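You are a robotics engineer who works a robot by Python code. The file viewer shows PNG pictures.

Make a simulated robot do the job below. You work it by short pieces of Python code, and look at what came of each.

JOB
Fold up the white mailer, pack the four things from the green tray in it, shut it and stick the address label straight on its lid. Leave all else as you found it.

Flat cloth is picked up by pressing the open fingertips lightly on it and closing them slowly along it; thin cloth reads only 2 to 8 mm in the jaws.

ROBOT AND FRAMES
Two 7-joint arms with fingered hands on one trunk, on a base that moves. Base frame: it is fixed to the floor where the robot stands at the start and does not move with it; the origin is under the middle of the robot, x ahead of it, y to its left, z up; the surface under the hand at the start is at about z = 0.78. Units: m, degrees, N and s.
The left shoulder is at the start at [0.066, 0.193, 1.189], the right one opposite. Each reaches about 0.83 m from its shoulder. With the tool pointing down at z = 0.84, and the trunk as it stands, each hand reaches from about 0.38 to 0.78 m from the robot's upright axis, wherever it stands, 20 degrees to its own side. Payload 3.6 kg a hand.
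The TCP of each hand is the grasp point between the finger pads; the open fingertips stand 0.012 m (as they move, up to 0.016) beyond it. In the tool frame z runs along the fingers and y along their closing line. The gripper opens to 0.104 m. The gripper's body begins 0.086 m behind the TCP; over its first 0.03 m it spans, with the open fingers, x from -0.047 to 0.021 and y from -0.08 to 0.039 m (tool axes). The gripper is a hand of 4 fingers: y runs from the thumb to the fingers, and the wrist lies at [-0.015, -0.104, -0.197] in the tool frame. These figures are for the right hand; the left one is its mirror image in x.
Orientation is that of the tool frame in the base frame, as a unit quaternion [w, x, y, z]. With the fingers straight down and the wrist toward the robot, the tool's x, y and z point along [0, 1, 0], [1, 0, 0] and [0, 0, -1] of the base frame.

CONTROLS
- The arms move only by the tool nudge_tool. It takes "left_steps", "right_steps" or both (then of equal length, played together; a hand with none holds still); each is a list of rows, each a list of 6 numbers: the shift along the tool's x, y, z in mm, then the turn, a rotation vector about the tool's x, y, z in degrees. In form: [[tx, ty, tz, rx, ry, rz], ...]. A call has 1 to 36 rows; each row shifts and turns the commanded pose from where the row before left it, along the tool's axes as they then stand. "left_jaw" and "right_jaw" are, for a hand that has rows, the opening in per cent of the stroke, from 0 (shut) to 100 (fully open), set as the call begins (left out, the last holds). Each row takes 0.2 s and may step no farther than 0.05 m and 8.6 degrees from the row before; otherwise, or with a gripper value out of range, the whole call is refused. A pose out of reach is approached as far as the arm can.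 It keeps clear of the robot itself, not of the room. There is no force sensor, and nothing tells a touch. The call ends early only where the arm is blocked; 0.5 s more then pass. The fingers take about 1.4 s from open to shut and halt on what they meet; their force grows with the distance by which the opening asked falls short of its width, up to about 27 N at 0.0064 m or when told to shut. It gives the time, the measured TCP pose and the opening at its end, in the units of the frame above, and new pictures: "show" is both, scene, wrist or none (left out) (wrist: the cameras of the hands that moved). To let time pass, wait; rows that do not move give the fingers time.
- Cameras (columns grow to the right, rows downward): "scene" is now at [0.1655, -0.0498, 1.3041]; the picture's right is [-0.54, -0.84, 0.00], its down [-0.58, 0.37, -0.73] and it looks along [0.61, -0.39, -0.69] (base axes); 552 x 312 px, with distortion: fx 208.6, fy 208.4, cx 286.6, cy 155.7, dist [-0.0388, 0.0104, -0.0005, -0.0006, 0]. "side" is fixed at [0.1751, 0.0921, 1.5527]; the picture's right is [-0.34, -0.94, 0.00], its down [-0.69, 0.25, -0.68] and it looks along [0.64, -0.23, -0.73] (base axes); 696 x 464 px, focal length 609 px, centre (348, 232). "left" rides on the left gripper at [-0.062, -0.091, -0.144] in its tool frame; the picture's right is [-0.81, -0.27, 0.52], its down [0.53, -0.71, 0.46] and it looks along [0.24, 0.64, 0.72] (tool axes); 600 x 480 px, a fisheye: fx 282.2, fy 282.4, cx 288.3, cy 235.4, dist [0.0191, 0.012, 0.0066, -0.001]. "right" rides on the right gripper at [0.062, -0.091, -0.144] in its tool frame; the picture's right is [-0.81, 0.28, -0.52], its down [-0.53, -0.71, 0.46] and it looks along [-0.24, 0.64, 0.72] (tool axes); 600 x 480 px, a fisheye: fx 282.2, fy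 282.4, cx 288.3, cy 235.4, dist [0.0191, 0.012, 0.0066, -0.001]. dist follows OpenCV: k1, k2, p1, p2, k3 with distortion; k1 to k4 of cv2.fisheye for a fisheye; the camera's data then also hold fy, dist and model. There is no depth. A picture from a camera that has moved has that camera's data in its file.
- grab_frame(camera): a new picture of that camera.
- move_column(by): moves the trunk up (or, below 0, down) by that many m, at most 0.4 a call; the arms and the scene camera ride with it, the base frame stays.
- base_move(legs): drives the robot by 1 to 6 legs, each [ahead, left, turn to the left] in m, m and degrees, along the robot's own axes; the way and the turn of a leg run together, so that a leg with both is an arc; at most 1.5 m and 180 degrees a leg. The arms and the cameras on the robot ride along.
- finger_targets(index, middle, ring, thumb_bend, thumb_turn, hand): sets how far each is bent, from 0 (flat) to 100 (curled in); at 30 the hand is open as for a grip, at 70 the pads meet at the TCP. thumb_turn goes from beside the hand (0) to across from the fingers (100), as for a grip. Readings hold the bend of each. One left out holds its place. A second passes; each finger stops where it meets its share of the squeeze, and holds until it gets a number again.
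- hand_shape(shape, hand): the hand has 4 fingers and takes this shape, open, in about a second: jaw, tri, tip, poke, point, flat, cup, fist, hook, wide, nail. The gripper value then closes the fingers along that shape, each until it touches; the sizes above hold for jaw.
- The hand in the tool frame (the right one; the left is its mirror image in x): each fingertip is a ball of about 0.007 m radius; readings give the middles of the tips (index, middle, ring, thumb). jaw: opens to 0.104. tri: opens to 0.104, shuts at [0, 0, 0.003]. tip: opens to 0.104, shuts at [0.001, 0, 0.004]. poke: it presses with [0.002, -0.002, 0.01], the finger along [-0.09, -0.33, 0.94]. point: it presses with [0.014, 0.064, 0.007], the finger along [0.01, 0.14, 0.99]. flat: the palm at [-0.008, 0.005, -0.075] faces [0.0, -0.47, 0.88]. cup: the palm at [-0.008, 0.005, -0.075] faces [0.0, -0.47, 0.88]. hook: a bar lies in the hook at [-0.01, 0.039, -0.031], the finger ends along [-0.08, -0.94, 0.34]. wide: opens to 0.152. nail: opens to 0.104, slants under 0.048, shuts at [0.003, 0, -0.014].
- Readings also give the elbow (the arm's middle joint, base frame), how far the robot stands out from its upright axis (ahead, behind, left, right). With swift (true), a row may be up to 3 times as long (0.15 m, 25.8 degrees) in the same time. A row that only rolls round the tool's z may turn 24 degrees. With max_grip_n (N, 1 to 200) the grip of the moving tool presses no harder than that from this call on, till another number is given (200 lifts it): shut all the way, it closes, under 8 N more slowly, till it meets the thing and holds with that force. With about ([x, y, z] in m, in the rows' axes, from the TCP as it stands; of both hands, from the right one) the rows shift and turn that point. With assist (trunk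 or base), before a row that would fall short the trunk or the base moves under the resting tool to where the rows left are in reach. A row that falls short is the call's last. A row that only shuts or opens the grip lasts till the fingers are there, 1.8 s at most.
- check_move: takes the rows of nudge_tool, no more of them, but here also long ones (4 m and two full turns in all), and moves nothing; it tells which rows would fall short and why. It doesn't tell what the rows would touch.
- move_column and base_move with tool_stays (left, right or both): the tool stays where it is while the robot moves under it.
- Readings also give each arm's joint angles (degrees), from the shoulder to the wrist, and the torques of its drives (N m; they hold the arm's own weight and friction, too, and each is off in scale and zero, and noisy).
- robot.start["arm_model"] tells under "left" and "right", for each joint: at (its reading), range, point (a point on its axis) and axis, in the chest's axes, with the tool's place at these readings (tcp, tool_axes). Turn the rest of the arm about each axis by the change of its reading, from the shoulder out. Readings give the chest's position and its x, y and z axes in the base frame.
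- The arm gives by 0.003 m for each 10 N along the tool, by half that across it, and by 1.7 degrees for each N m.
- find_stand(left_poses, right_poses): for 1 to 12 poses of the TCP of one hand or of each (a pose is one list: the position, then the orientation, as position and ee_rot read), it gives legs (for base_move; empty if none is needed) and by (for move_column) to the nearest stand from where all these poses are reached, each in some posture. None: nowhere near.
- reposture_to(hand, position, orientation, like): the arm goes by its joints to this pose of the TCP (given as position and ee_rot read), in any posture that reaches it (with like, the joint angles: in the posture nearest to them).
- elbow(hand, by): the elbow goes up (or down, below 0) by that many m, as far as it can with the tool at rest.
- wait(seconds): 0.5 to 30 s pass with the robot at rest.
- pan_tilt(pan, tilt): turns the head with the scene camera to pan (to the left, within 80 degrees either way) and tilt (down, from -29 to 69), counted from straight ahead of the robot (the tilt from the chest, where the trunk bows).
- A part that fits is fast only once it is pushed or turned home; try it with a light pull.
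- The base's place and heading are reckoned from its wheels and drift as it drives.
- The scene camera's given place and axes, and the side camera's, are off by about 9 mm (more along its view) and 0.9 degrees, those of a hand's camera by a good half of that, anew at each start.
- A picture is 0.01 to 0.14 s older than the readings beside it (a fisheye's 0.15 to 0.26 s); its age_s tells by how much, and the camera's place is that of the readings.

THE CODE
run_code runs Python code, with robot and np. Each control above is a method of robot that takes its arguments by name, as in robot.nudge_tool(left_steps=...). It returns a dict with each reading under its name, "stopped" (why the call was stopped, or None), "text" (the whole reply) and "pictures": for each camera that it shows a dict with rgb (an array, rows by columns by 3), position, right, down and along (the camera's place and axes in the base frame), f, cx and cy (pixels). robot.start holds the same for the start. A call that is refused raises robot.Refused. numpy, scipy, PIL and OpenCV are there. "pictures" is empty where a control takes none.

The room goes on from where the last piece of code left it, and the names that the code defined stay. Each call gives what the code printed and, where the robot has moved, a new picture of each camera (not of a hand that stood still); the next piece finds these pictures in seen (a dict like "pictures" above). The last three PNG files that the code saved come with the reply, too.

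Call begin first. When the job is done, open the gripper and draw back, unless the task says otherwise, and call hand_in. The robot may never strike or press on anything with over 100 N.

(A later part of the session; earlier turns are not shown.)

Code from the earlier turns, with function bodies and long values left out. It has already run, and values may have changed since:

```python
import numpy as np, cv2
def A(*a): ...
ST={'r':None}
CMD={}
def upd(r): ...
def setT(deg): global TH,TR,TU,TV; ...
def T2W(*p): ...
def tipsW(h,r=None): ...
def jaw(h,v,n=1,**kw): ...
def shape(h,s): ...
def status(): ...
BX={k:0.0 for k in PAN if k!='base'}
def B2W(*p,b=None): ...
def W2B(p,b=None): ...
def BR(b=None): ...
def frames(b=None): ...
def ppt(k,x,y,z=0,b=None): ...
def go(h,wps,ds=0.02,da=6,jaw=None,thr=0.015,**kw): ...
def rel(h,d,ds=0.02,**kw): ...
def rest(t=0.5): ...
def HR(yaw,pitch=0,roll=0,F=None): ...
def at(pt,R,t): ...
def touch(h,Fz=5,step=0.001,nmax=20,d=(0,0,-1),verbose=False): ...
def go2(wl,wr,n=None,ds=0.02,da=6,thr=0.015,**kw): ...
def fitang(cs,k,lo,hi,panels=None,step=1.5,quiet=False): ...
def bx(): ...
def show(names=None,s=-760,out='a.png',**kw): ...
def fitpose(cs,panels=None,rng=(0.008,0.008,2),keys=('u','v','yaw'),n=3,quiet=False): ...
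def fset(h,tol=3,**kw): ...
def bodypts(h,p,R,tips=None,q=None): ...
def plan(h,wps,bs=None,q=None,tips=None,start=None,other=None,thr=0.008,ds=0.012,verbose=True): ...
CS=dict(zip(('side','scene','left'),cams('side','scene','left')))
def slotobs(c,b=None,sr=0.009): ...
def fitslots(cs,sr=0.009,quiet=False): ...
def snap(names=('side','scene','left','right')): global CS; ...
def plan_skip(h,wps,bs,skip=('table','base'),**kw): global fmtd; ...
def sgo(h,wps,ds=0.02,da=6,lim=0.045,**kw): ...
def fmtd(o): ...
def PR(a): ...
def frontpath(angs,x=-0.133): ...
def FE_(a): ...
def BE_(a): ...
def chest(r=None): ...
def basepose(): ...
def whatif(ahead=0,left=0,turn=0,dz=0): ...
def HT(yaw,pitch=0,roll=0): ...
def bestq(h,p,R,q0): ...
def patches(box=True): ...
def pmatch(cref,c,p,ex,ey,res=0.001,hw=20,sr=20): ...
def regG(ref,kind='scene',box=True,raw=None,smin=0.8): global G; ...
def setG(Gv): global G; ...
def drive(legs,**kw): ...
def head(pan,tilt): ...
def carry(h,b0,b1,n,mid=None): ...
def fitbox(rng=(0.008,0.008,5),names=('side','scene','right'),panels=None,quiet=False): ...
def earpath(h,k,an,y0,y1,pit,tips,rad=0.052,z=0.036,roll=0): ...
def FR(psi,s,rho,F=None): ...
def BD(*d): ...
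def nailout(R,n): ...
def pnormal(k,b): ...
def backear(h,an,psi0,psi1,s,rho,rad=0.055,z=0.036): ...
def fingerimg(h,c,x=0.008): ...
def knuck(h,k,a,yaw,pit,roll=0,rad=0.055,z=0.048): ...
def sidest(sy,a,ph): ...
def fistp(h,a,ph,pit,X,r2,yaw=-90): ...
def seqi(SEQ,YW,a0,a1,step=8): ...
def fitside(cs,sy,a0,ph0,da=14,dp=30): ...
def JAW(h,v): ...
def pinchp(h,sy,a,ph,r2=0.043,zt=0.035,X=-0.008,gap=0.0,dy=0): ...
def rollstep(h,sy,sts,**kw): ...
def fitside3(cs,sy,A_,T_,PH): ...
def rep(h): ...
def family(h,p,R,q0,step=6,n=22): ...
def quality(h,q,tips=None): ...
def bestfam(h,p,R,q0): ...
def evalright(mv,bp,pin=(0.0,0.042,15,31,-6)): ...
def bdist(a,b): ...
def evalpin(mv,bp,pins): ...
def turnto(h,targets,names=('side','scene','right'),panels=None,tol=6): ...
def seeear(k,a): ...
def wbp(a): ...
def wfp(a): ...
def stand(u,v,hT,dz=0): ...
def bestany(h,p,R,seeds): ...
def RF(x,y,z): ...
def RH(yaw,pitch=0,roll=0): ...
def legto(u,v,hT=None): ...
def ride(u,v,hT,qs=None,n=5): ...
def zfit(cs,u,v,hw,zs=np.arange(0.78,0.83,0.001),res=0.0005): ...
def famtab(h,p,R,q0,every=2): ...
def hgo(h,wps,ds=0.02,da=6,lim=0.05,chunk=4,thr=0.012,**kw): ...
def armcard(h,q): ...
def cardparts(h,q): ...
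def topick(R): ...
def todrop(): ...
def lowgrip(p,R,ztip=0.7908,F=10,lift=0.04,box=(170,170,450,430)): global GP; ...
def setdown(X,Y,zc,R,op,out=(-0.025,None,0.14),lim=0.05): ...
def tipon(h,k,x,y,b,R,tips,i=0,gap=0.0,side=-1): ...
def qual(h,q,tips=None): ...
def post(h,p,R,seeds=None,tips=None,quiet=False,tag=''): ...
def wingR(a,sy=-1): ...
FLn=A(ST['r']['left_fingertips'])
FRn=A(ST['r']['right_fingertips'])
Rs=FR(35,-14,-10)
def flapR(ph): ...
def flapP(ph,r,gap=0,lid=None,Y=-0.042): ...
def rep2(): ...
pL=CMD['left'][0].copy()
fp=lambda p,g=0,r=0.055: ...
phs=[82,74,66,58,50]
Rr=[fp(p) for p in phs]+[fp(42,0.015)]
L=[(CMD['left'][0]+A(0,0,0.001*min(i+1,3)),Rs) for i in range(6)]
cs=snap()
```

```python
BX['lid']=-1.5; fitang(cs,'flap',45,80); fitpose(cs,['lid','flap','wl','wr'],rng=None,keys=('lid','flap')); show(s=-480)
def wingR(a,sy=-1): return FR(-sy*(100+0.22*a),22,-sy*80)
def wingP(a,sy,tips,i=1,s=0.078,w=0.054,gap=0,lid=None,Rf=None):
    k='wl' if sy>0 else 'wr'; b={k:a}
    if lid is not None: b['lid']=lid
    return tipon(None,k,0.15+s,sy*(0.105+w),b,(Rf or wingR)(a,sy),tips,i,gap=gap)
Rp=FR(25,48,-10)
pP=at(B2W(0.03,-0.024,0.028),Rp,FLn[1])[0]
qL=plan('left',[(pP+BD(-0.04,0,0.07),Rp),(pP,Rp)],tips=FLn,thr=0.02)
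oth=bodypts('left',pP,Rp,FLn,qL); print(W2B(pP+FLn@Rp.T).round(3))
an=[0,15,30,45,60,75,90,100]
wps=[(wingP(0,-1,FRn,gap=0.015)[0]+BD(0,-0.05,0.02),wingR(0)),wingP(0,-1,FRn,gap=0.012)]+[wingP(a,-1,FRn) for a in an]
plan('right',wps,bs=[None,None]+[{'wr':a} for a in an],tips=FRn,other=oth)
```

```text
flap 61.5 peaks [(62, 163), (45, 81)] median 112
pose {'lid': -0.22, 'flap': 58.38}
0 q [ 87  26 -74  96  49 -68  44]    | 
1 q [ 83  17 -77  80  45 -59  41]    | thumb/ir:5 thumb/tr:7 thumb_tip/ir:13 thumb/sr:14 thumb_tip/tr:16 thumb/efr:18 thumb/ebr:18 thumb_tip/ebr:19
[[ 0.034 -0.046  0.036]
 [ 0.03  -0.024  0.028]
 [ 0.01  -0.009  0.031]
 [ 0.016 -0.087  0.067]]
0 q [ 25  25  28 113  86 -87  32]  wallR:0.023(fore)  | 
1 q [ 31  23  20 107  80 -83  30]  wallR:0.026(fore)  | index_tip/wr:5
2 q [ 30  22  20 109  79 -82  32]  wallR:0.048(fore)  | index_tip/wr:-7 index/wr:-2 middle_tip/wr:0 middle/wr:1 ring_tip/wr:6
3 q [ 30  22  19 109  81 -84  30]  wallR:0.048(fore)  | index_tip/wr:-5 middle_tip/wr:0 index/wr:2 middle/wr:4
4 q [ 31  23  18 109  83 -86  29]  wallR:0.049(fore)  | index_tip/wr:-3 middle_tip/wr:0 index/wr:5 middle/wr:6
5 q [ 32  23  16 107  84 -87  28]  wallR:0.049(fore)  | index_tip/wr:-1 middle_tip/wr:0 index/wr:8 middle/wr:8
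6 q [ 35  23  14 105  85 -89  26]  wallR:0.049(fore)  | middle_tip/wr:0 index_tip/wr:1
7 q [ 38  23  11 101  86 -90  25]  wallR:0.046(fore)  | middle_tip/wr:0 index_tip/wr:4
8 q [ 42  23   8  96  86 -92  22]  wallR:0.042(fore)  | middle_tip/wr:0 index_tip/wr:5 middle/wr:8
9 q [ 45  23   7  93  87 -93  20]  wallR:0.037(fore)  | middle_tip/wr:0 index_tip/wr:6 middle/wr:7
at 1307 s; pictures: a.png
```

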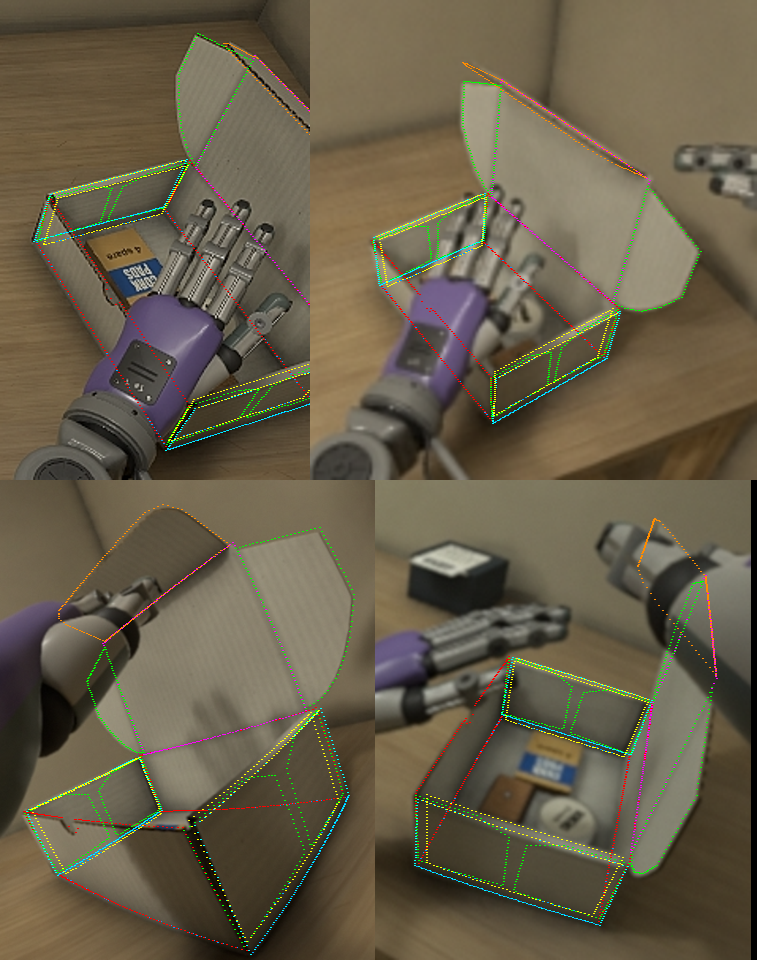

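```python
BX.update(lid=-0.7,flap=59.5)
fset('right',middle=100,ring=100); ONr=A(ST['r']['right_fingertips']); print(ONr.round(4).tolist())
Rp=FR(12,50,-12)
pP=at(B2W(0.027,-0.024,0.028),Rp,FLn[1])[0]
qL=plan('left',[(pP+BD(-0.05,0.01,0.09),Rp),(pP,Rp),(pP,Rp)],bs=[None,None,{'wr':100}],tips=FLn,thr=0.02)
oth=bodypts('left',pP,Rp,FLn,qL)
def wingR(a,sy=-1): return FR(-sy*(97+0.22*a),18,-sy*85)
wP=lambda a,**k: wingP(a,-1,ONr,0,**{'s':0.075,'w':0.056,**k})
wps=[(wP(0,gap=0.012)[0]+BD(0,-0.04,0.03),wingR(0)),wP(0,gap=0.01)]+[wP(a) for a in an]
plan('right',wps,bs=[None,None]+[{'wr':a} for a in an],tips=ONr,other=oth)
```

```text
right [0.0, 97.0, 98.0, 34.0, 18.0] [[12, 96, -25], [-10, -12, -52], [-23, -13, -59], [41, 56, -47]]
[[0.0124, 0.0957, -0.0253], [-0.0101, -0.0117, -0.0525], [-0.0233, -0.0132, -0.0589], [0.0406, 0.0562, -0.0472]]
0 q [102  32 -87  92  72 -57  28]    | 
1 q [ 94  19 -90  75  68 -49  25]    | thumb/ir:15 thumb/tr:16 thumb_tip/ir:18
2 q [ 94  19 -90  75  68 -49  25]    | thumb/ir:15 thumb/tr:16 thumb_tip/ir:18
0 q [ 24  20  27 111  85 -82  31]  wallR:0.033(fore)  | 
1 q [ 28  17  22 104  80 -78  27]  wallR:0.037(fore)  | 
2 q [ 27  16  21 106  80 -78  28]    | index_tip/wr:0 index/wr:5
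3 q [ 27  17  21 106  81 -80  27]    | index_tip/wr:0 index/wr:7
4 q [ 27  17  19 105  83 -81  26]    | index_tip/wr:0
5 q [ 29  18  18 104  84 -83  25]    | index_tip/wr:0
6 q [ 31  18  16 102  85 -84  24]    | index_tip/wr:0
7 q [ 34  19  13  98  85 -86  22]    | index_tip/wr:0 index/wr:7
8 q [ 38  19  11  94  86 -88  21]  wallR:0.049(fore)  | index_tip/wr:0 index/wr:5
9 q [ 41  19   9  90  86 -89  19]  wallR:0.044(fore)  | index_tip/wr:0 index/wr:4
at 1313 s; pictures: scene, right, side
```

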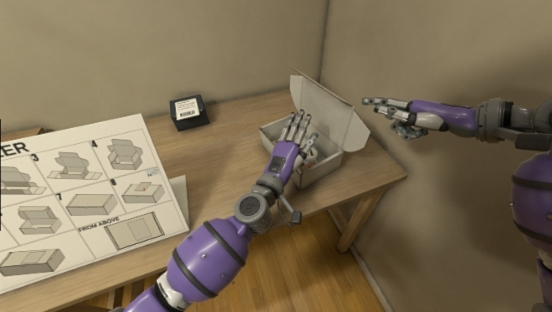

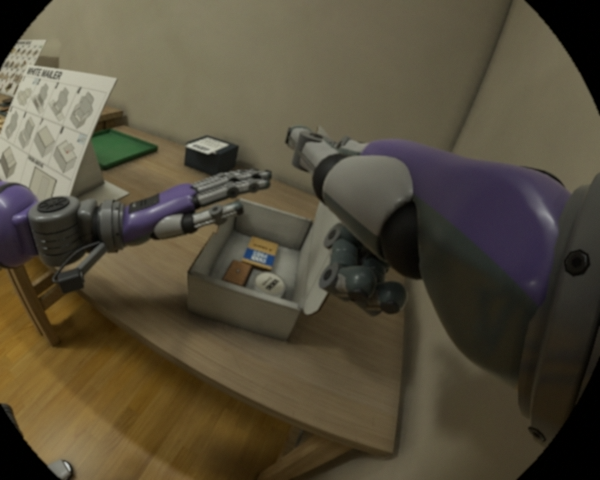

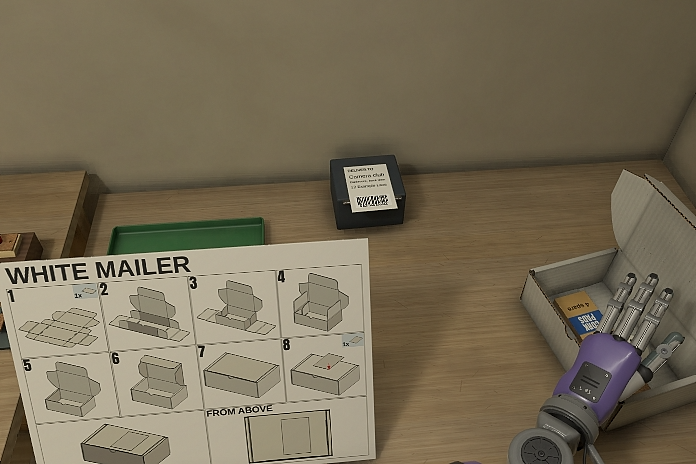

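```python
go('left',[(pP+BD(-0.05,0.01,0.09),Rp),(pP+A(0,0,0.012),Rp)]); 
sgo('right',wps[:2],lim=0.03); rest(); status()
print(W2B(tipsW('left')).round(4),W2B(tipsW('right'))[0].round(4))
cs=snap(); show(s=-560,pts=np.vstack([tipsW('left')[:3],tipsW('right')[:1]]))
```

```text
left T [ 0.5177 -0.2565  0.8211] q [ 95  20 -90  76  68 -50  25] el [0.431 0.099 1.095] err [ 1.7  0.6 -0.9] [-0.1 -0.3 -0.1] w 0.0002 card:0.063(fore)
right T [ 0.3826 -0.3823  0.9322] q [ 28  17  21 104  80 -78  28] el [-0.003 -0.344  0.905] err [ 1.3 -0.5  1.3] [-0.  0. -0.] w 0.0386 wallR:0.045(fore)
[[ 0.0262 -0.0447  0.0498]
 [ 0.0268 -0.0224  0.0397]
 [ 0.0104 -0.0036  0.0425]
 [ 0.001  -0.0807  0.0809]] [ 0.1003 -0.1598  0.1508]
at 1320 s; pictures: scene, right, left, side, a.png
```

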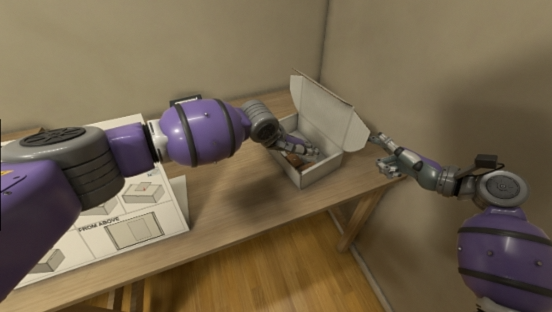

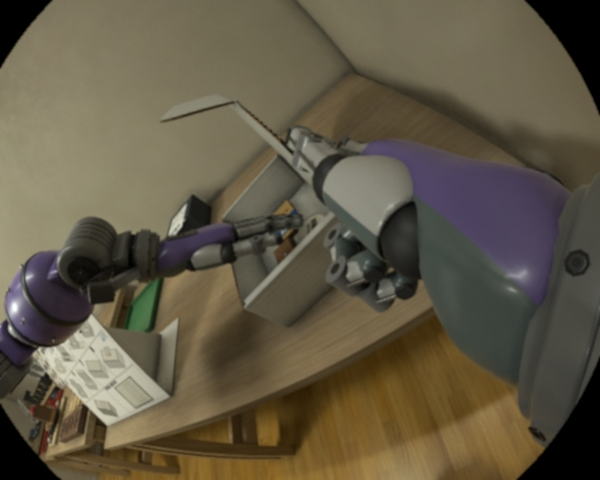

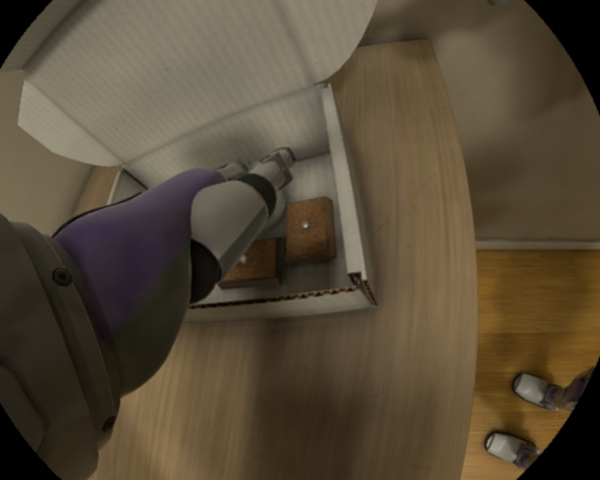

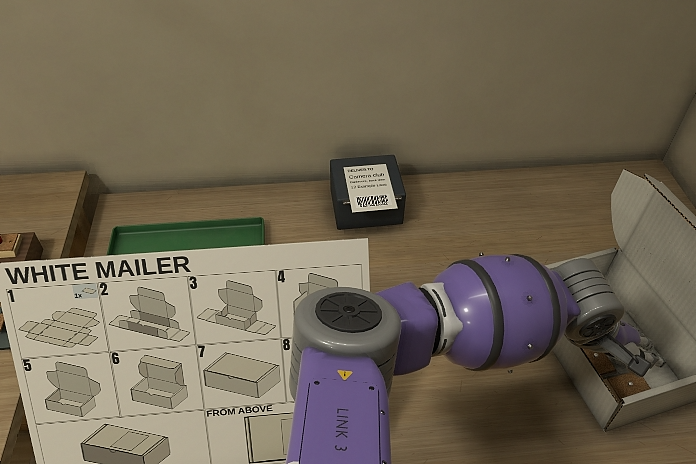

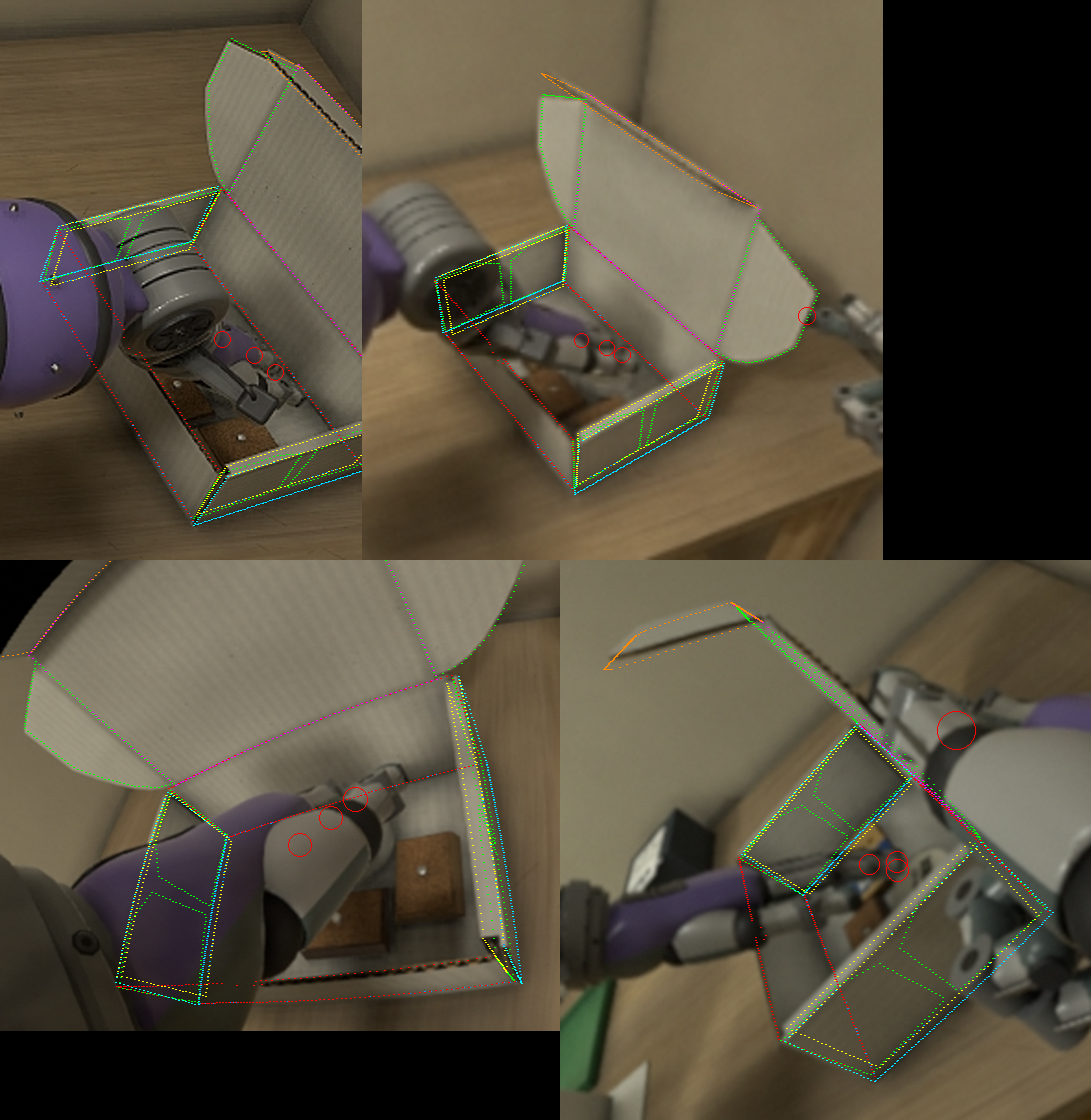

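```python
rel('left',(0,0,-0.009),thr=None); R0=touch('left',Fz=14,step=0.0015,nmax=14); print(W2B(tipsW('left')).round(4))
R0=rest()
an1=[0,7,14,21,28,35,42,50]
go('right',[wP(0,gap=0.002)],ds=0.005); go('right',[wP(a) for a in an1[1:]],ds=0.012); rest(); rep2()
cs=snap()
fitpose([CS['side'],CS['scene'],CS['left']],['base','f','b','sl','sr','il','ir'],rng=None); fitang(cs,'lid',-10,22,panels=['lid','wl','flap'],step=1.5); fitang(cs,'wr',20,70)
show(s=-560,pts=np.vstack([tipsW('right')[:1]]))
```

```text
left touch n 13 lag 5.0 F [ 0.7 -0.1  6.6] tipz [27.3 18.3 19.7 57.5]
[[ 0.0281 -0.0446  0.0273]
 [ 0.0314 -0.0206  0.0183]
 [ 0.0139 -0.0023  0.0197]
 [ 0.0023 -0.0809  0.0575]]
left F(B) [1.7 0.5 0.9] err [3.2 1.5 5.1] tip0 [ 0.0293 -0.0451  0.0288]
right F(B) [ 4.2 -2.2 -0.7] err [-0.7  1.7  0.3] tip0 [ 0.0455 -0.146   0.1502]
pose {'u': 0.602, 'v': -0.3105, 'yaw': -79.29}
lid 14.5 peaks [(14, 473), (5, 144), (-7, 114)] median 122
wr 23.0 peaks [(23, 85), (48, 56), (38, 52)] median 51
at 1332 s; pictures: scene, right, left, side, a.png
```

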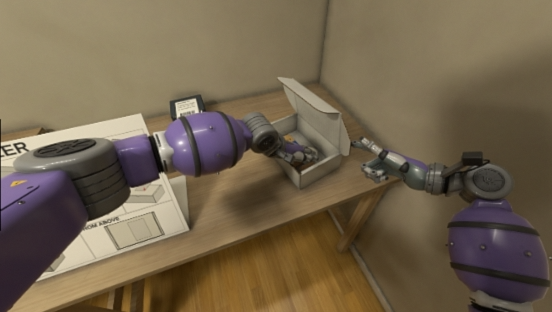

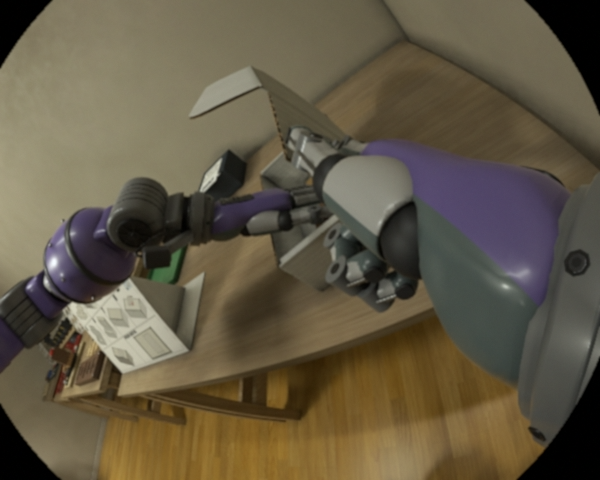

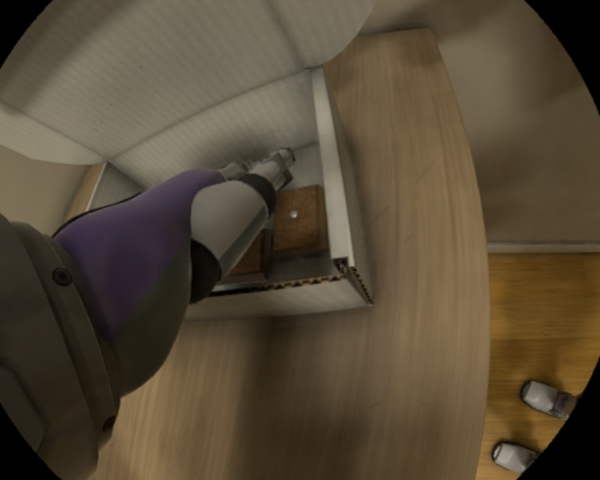

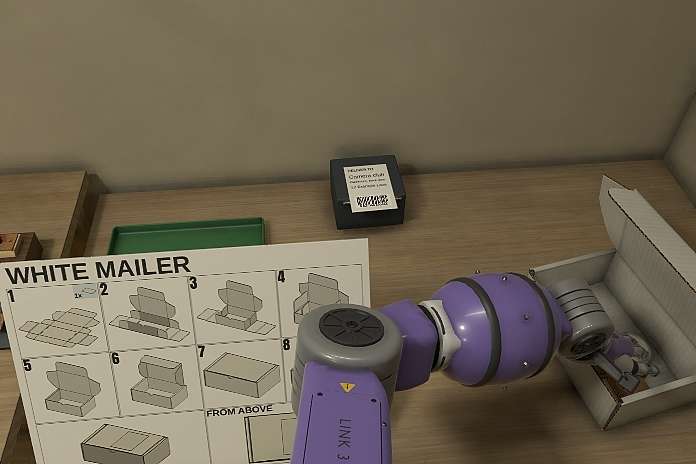

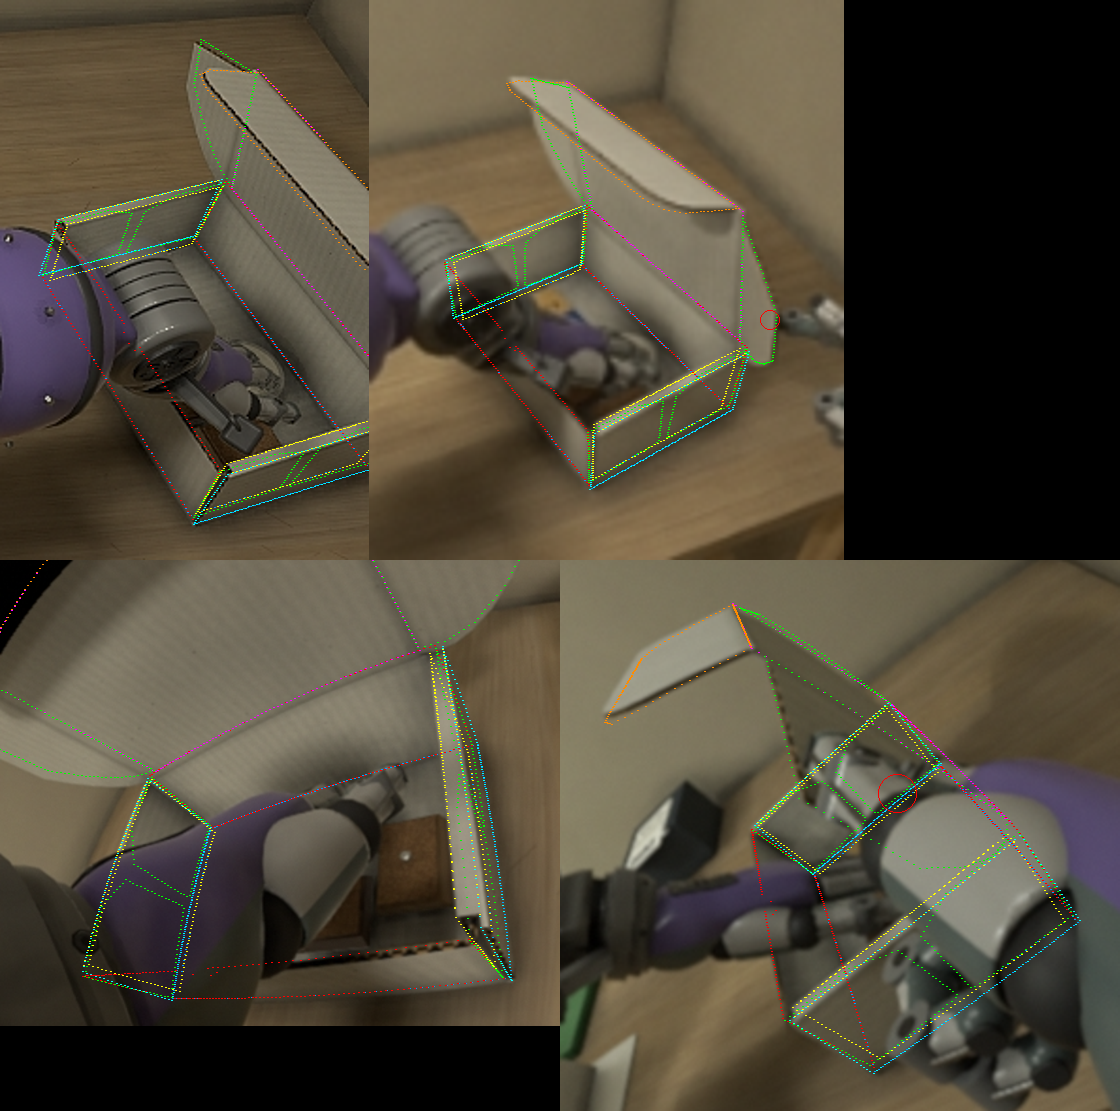

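```python
rel('left',(0,0,-0.002),thr=None)
def wP2(a,lid,ao,gap=-0.001,w=0.052): 
    return at(ppt('wr',0.15+0.074,-(0.105+w),-0.0097-gap,{**BX,'wr':a,'lid':lid}),wingR(ao,-1),ONr[0])
seq=[(30,14.5,55),(38,14,60),(46,13,65),(54,12,70),(62,11,75)]
print([W2B(p+R@ONr[0]).round(3).tolist() for p,R in (wP2(*s) for s in seq)])
go('right',[wP2(*s) for s in seq],ds=0.012); rest(); rep2()
cs=snap()
fitpose([CS['side'],CS['scene'],CS['left']],['base','f','b','sl','sr','il','ir'],rng=None); fitang(cs,'lid',-10,26,panels=['lid','wl','flap'],step=1.5); fitang(cs,'wr',30,80)
show(s=-560,pts=np.vstack([tipsW('right')[:1]]))
```

```text
[[0.042, -0.154, 0.144], [0.036, -0.151, 0.142], [0.031, -0.147, 0.142], [0.027, -0.143, 0.142], [0.024, -0.137, 0.142]]
left F(B) [1.9 0.6 0.2] err [2.6 1.5 6.5] tip0 [ 0.03   -0.0466  0.0284]
right F(B) [ 5.4 -3.2  0.8] err [ 1.6 -0.1 -0.1] tip0 [ 0.0286 -0.1365  0.1402]
pose {'u': 0.6035, 'v': -0.3128, 'yaw': -79.53}
lid 17.0 peaks [(17, 458), (6, 127), (-6, 104)] median 104
wr 54.0 peaks [(54, 96), (80, 74), (44, 69)] median 69
at 1335 s; pictures: scene, right, side, a.png
```

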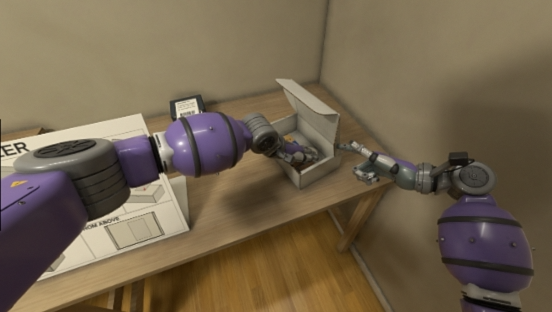

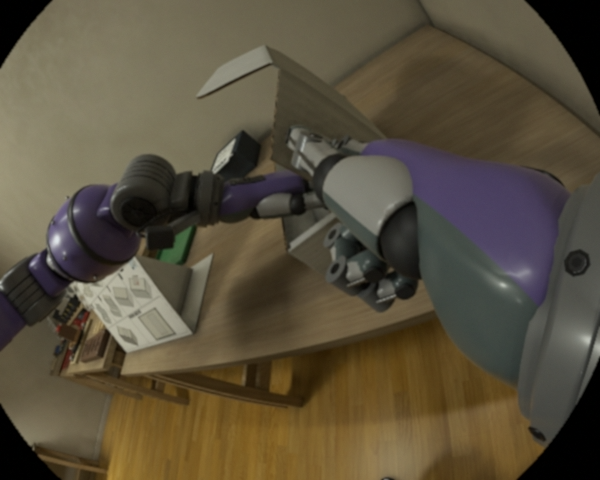

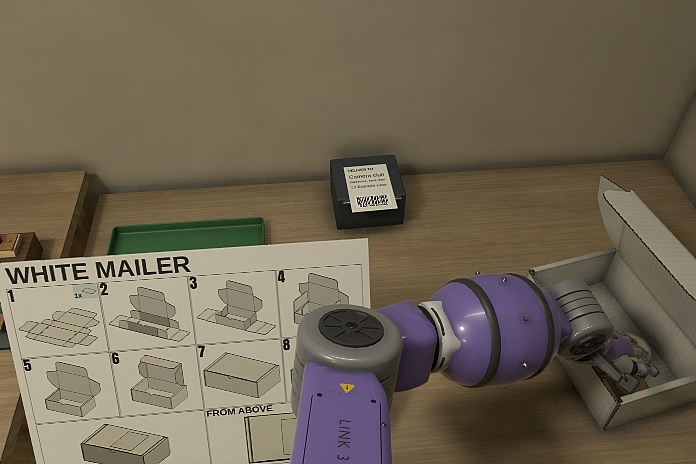

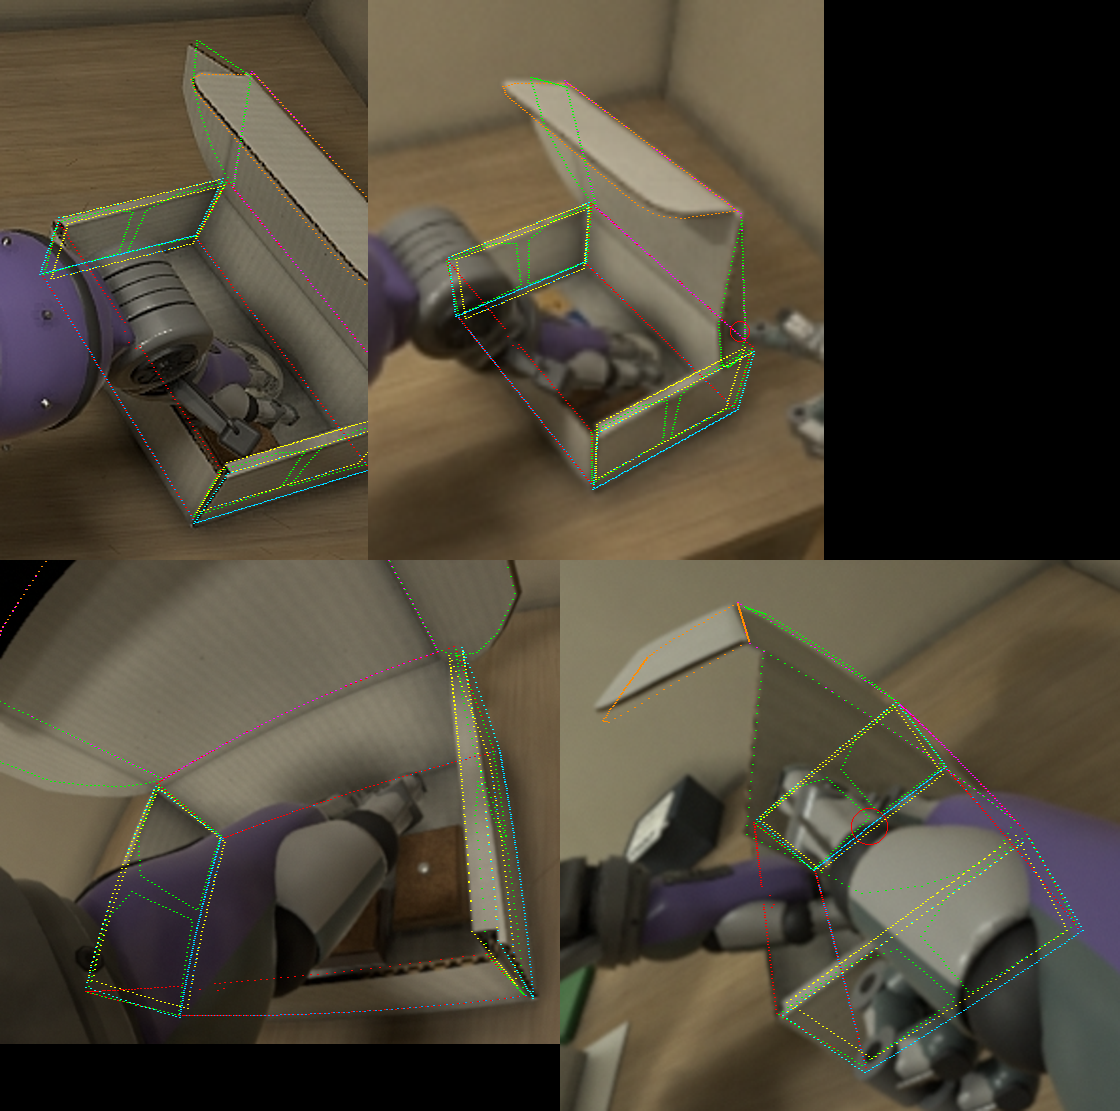

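```python
def local(k,p,b=None):
    R,t=frames(b)[k]; return (A(p)-t)@R
lc=local('wr',tipsW('right')[0]); print(lc)
def wP3(a,lid,ao,dz=0.001): return at(ppt('wr',lc[0],lc[1],lc[2]+dz,{**BX,'wr':a,'lid':lid}),wingR(ao,-1),ONr[0])
seq=[(60,16,79),(66,14.5,83),(72,13,87),(78,11.5,91),(84,10,94),(89,9,97),(93,8,100)]
print([W2B(p+R@ONr[0]).round(3).tolist() for p,R in (wP3(*s) for s in seq)])
go('right',[wP3(*s) for s in seq],ds=0.012); rest(); rep2()
cs=snap()
fitpose([CS['side'],CS['scene'],CS['left']],['base','f','b','sl','sr','il','ir'],rng=None); fitang(cs,'lid',-10,26,panels=['lid','wl','flap'],step=1.5); fitang(cs,'wr',65,110)
show(s=-560,pts=np.vstack([tipsW('right')[:1]])); status()
```

```text
[ 0.2257 -0.1494 -0.0079]
[[0.024, -0.133, 0.14], [0.023, -0.129, 0.141], [0.023, -0.125, 0.142], [0.023, -0.121, 0.143], [0.023, -0.117, 0.144], [0.023, -0.113, 0.145], [0.024, -0.11, 0.146]]
left F(B) [1.2 0.5 1.4] err [2.6 1.5 6.7] tip0 [ 0.0277 -0.0478  0.0286]
right F(B) [ 1.4 -1.7 -1.2] err [ 0.2 -0.3 -1.8] tip0 [ 0.0239 -0.1095  0.1421]
pose {'u': 0.6035, 'v': -0.3128, 'yaw': -79.53}
lid 9.5 peaks [(10, 460), (22, 234), (-6, 108)] median 161
wr 100.5 peaks [(101, 105), (80, 68), (70, 49)] median 63
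left T [ 0.5179 -0.2594  0.7967] q [ 92  19 -90  74  65 -46  25] el [0.427 0.096 1.079] err [ 1.9 -2.3  6.7] [-1.7 -1.5 -0.1] w 0.0002 card:0.058(fore) table:0.071(palm)
right T [ 0.4035 -0.331   0.9253] q [ 40  19   9  90  86 -88  18] el [ 0.057 -0.371  0.923] err [-0.2 -0.3 -1.8] [-0.1 -0.1 -0.3] w 0.039 wallR:0.045(fore)
at 1337 s; pictures: scene, right, side, a.png
```

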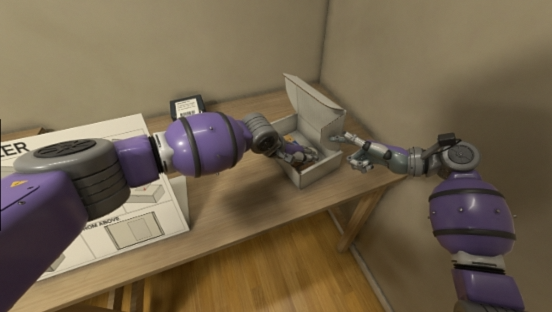

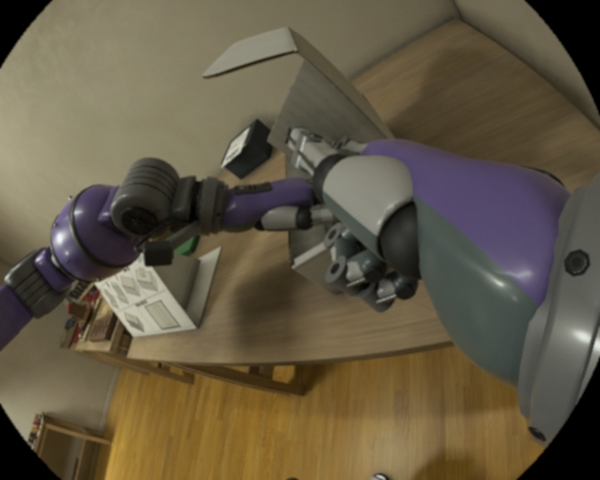

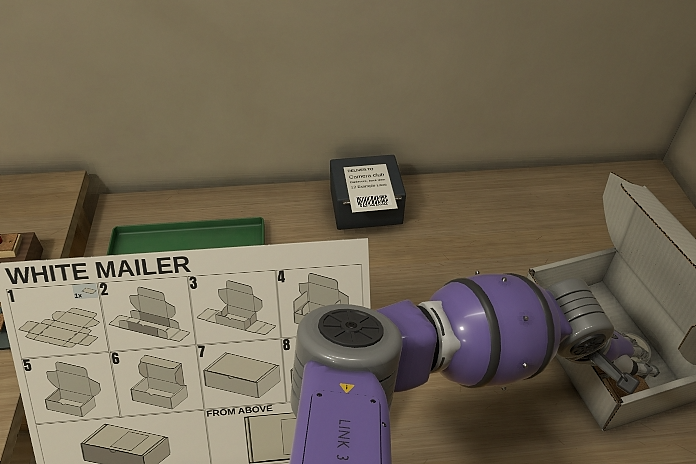

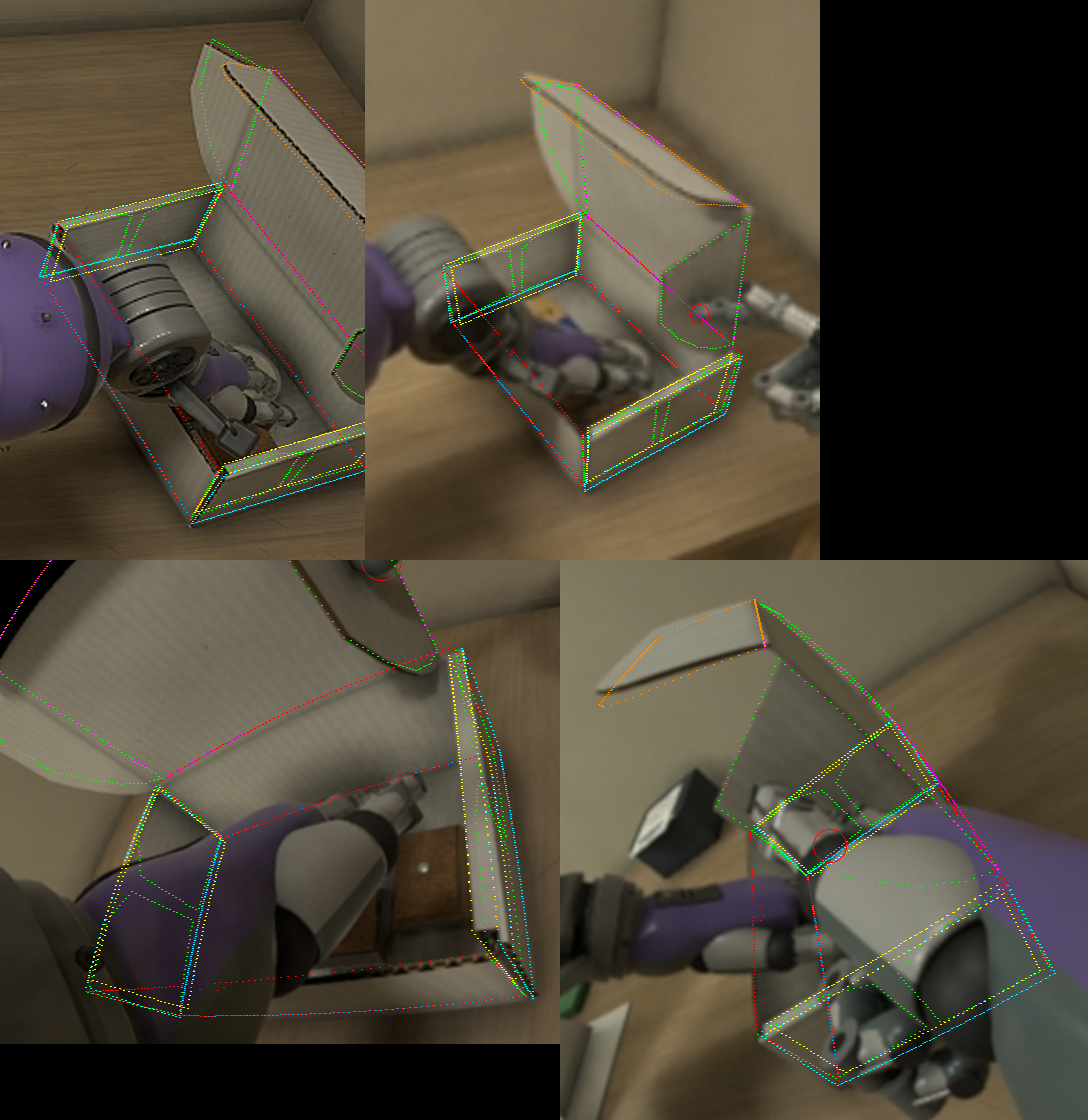

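```python
seq=[(85,7,96),(76,5,92),(67,3,88),(58,2,84),(48,2,80)]
go('right',[wP3(*s) for s in seq],ds=0.012)
go('right',[(CMD['right'][0]+BD(-0.01,-0.06,0.02),None)])
go('left',[(CMD['left'][0]+A(0,0,0.025),None),(pP+BD(-0.06,0.01,0.10),Rp)],ds=0.012); rest(); status()
cs=snap()
fitpose([CS['side'],CS['scene'],CS['left'],CS['right']],['base','f','b','sl','sr','il','ir'],rng=None); fitang(cs,'lid',-6,16,panels=['lid','wl'],step=1.5); fitang(cs,'flap',45,70); fitang(cs,'wr',55,95)
show(s=-560)
```

```text
left T [ 0.5156 -0.1962  0.9099] q [102  34 -87  94  73 -58  28] el [0.447 0.169 1.139] err [ 0.7  0.1 -0.1] [-0.1 -0.3  0. ] w 0.0002 card:0.055(fore)
right T [ 0.3201 -0.3533  0.9517] q [ 27  23  21 106  93 -91  24] el [-0.017 -0.367  0.918] err [ 0.4  0.2 -0.6] [ 0.   0.3 -0. ] w 0.0392 wallR:0.031(fore)
pose {'u': 0.602, 'v': -0.3098, 'yaw': -79.53}
lid 5.5 peaks [(6, 396)] median 300
flap 54.5 peaks [(54, 266), (45, 205), (69, 167)] median 192
wr 65.0 peaks [(66, 117), (88, 79), (84, 71)] median 71
at 1344 s; pictures: scene, right, left, side, a.png
```

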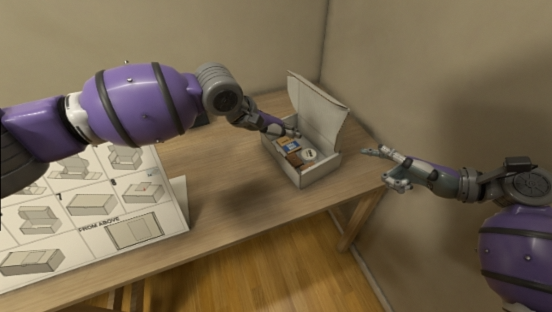

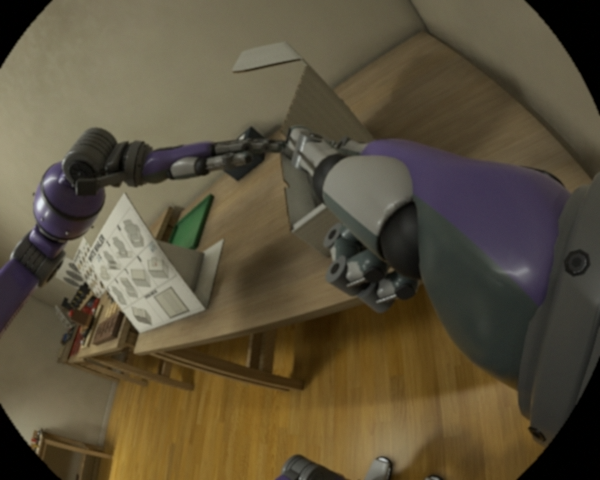

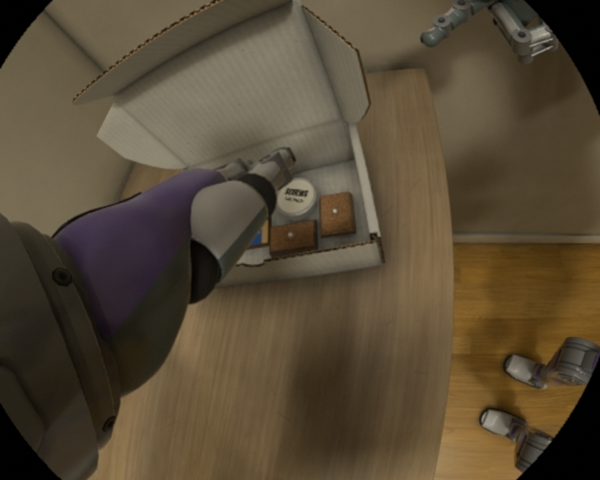

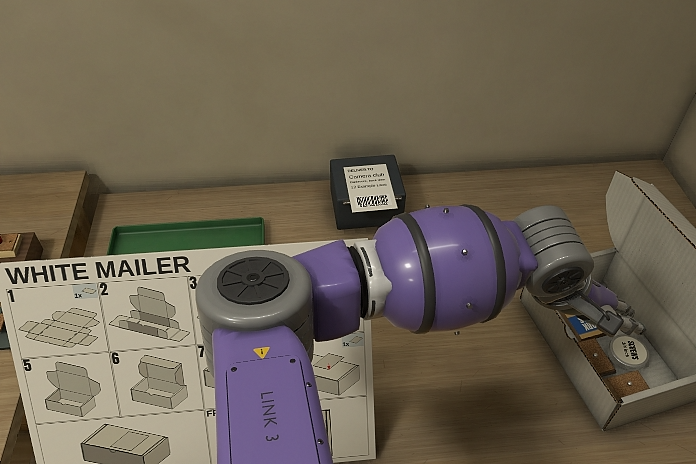

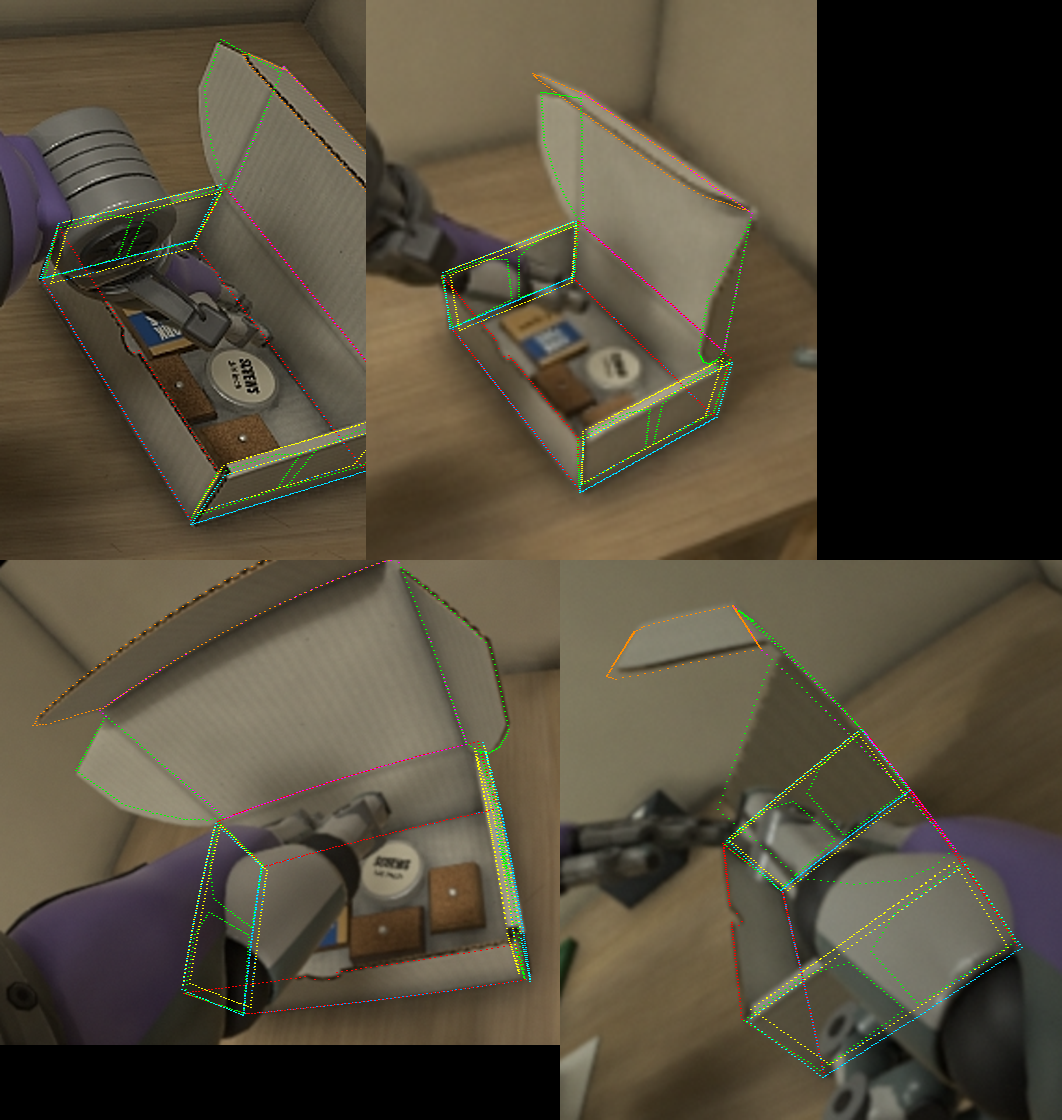

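```python
go('left',[(T2W(0.42,-0.10,0.95),FR(-45,40,-5,F=TR)),(T2W(0.36,0.06,0.93),FR(-25,30,0,F=TR))]); upd(robot.elbow(hand='left',by=-0.12)); rest(); status()
def gpose(b,z=0.05): 
    b={**BX,**b}; return (B2W(-0.078,-0.012,z,b=b),HR(0,-6,F=BR(b)))
shape('right','jaw'); jaw('right',22)
wps=[(T2W(0.38,-0.25,1.0),HT(0,-30)),(T2W(0.47,-0.21,0.99),HT(-45,-10)),gpose({},0.13),gpose({})]
q=plan('right',wps,ds=0.02)
bs=[dict(u=0.602-0.027*f,v=-0.31+0.025*min(2*f,1),yaw=-79.5+124.5*f) for f in np.linspace(0,1,7)[1:]]
plan('right',[gpose(b) for b in bs],bs=bs,q=q,start=gpose({}),ds=0.02,thr=-0.01)
```

```text
warning: ik error left 86.5
left T [ 0.416  -0.0819  0.9475] q [ 59  48 -44 144  36 -89  51] el [0.351 0.278 1.019] err [  56.  -141.9   17.5] [  2.    9.2 -15.2] w 0.0002 
right T [ 0.3201 -0.3533  0.9517] q [ 27  23  22 106  93 -91  24] el [-0.017 -0.368  0.918] err [ 0.4  0.2 -0.6] [ 0.   0.3 -0. ] w 0.0392 wallR:0.030(fore)
0 q [ 35  15 -14 141  23 -81   9] IK42 wallR:0.046(fore)  | 
1 q [  52  -18  -34  113  -42 -112   34] IK35  other:-6 | 
2 q [  78  -20  -35   54  -28 -109   85]   other:-24 | 
3 q [ 75 -20 -38  43 -26 -98  94]   other:-62 | 
0 q [ 62  -7 -44  75 -22 -98  75]   other:-65 | 
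1 q [ 57   6 -45  93 -11 -90  59]   other:-33 | 
2 q [ 55  17 -44 101   5 -78  43]   other:-5 | 
3 q [ 58  28 -43  99  28 -63  21]   other:29 | 
4 q [ 65  33 -46  88  57 -55 -11]    | 
5 q [ 74  29 -46  68  81 -62 -50]    |
at 1351 s; pictures: scene, right, left, side
```

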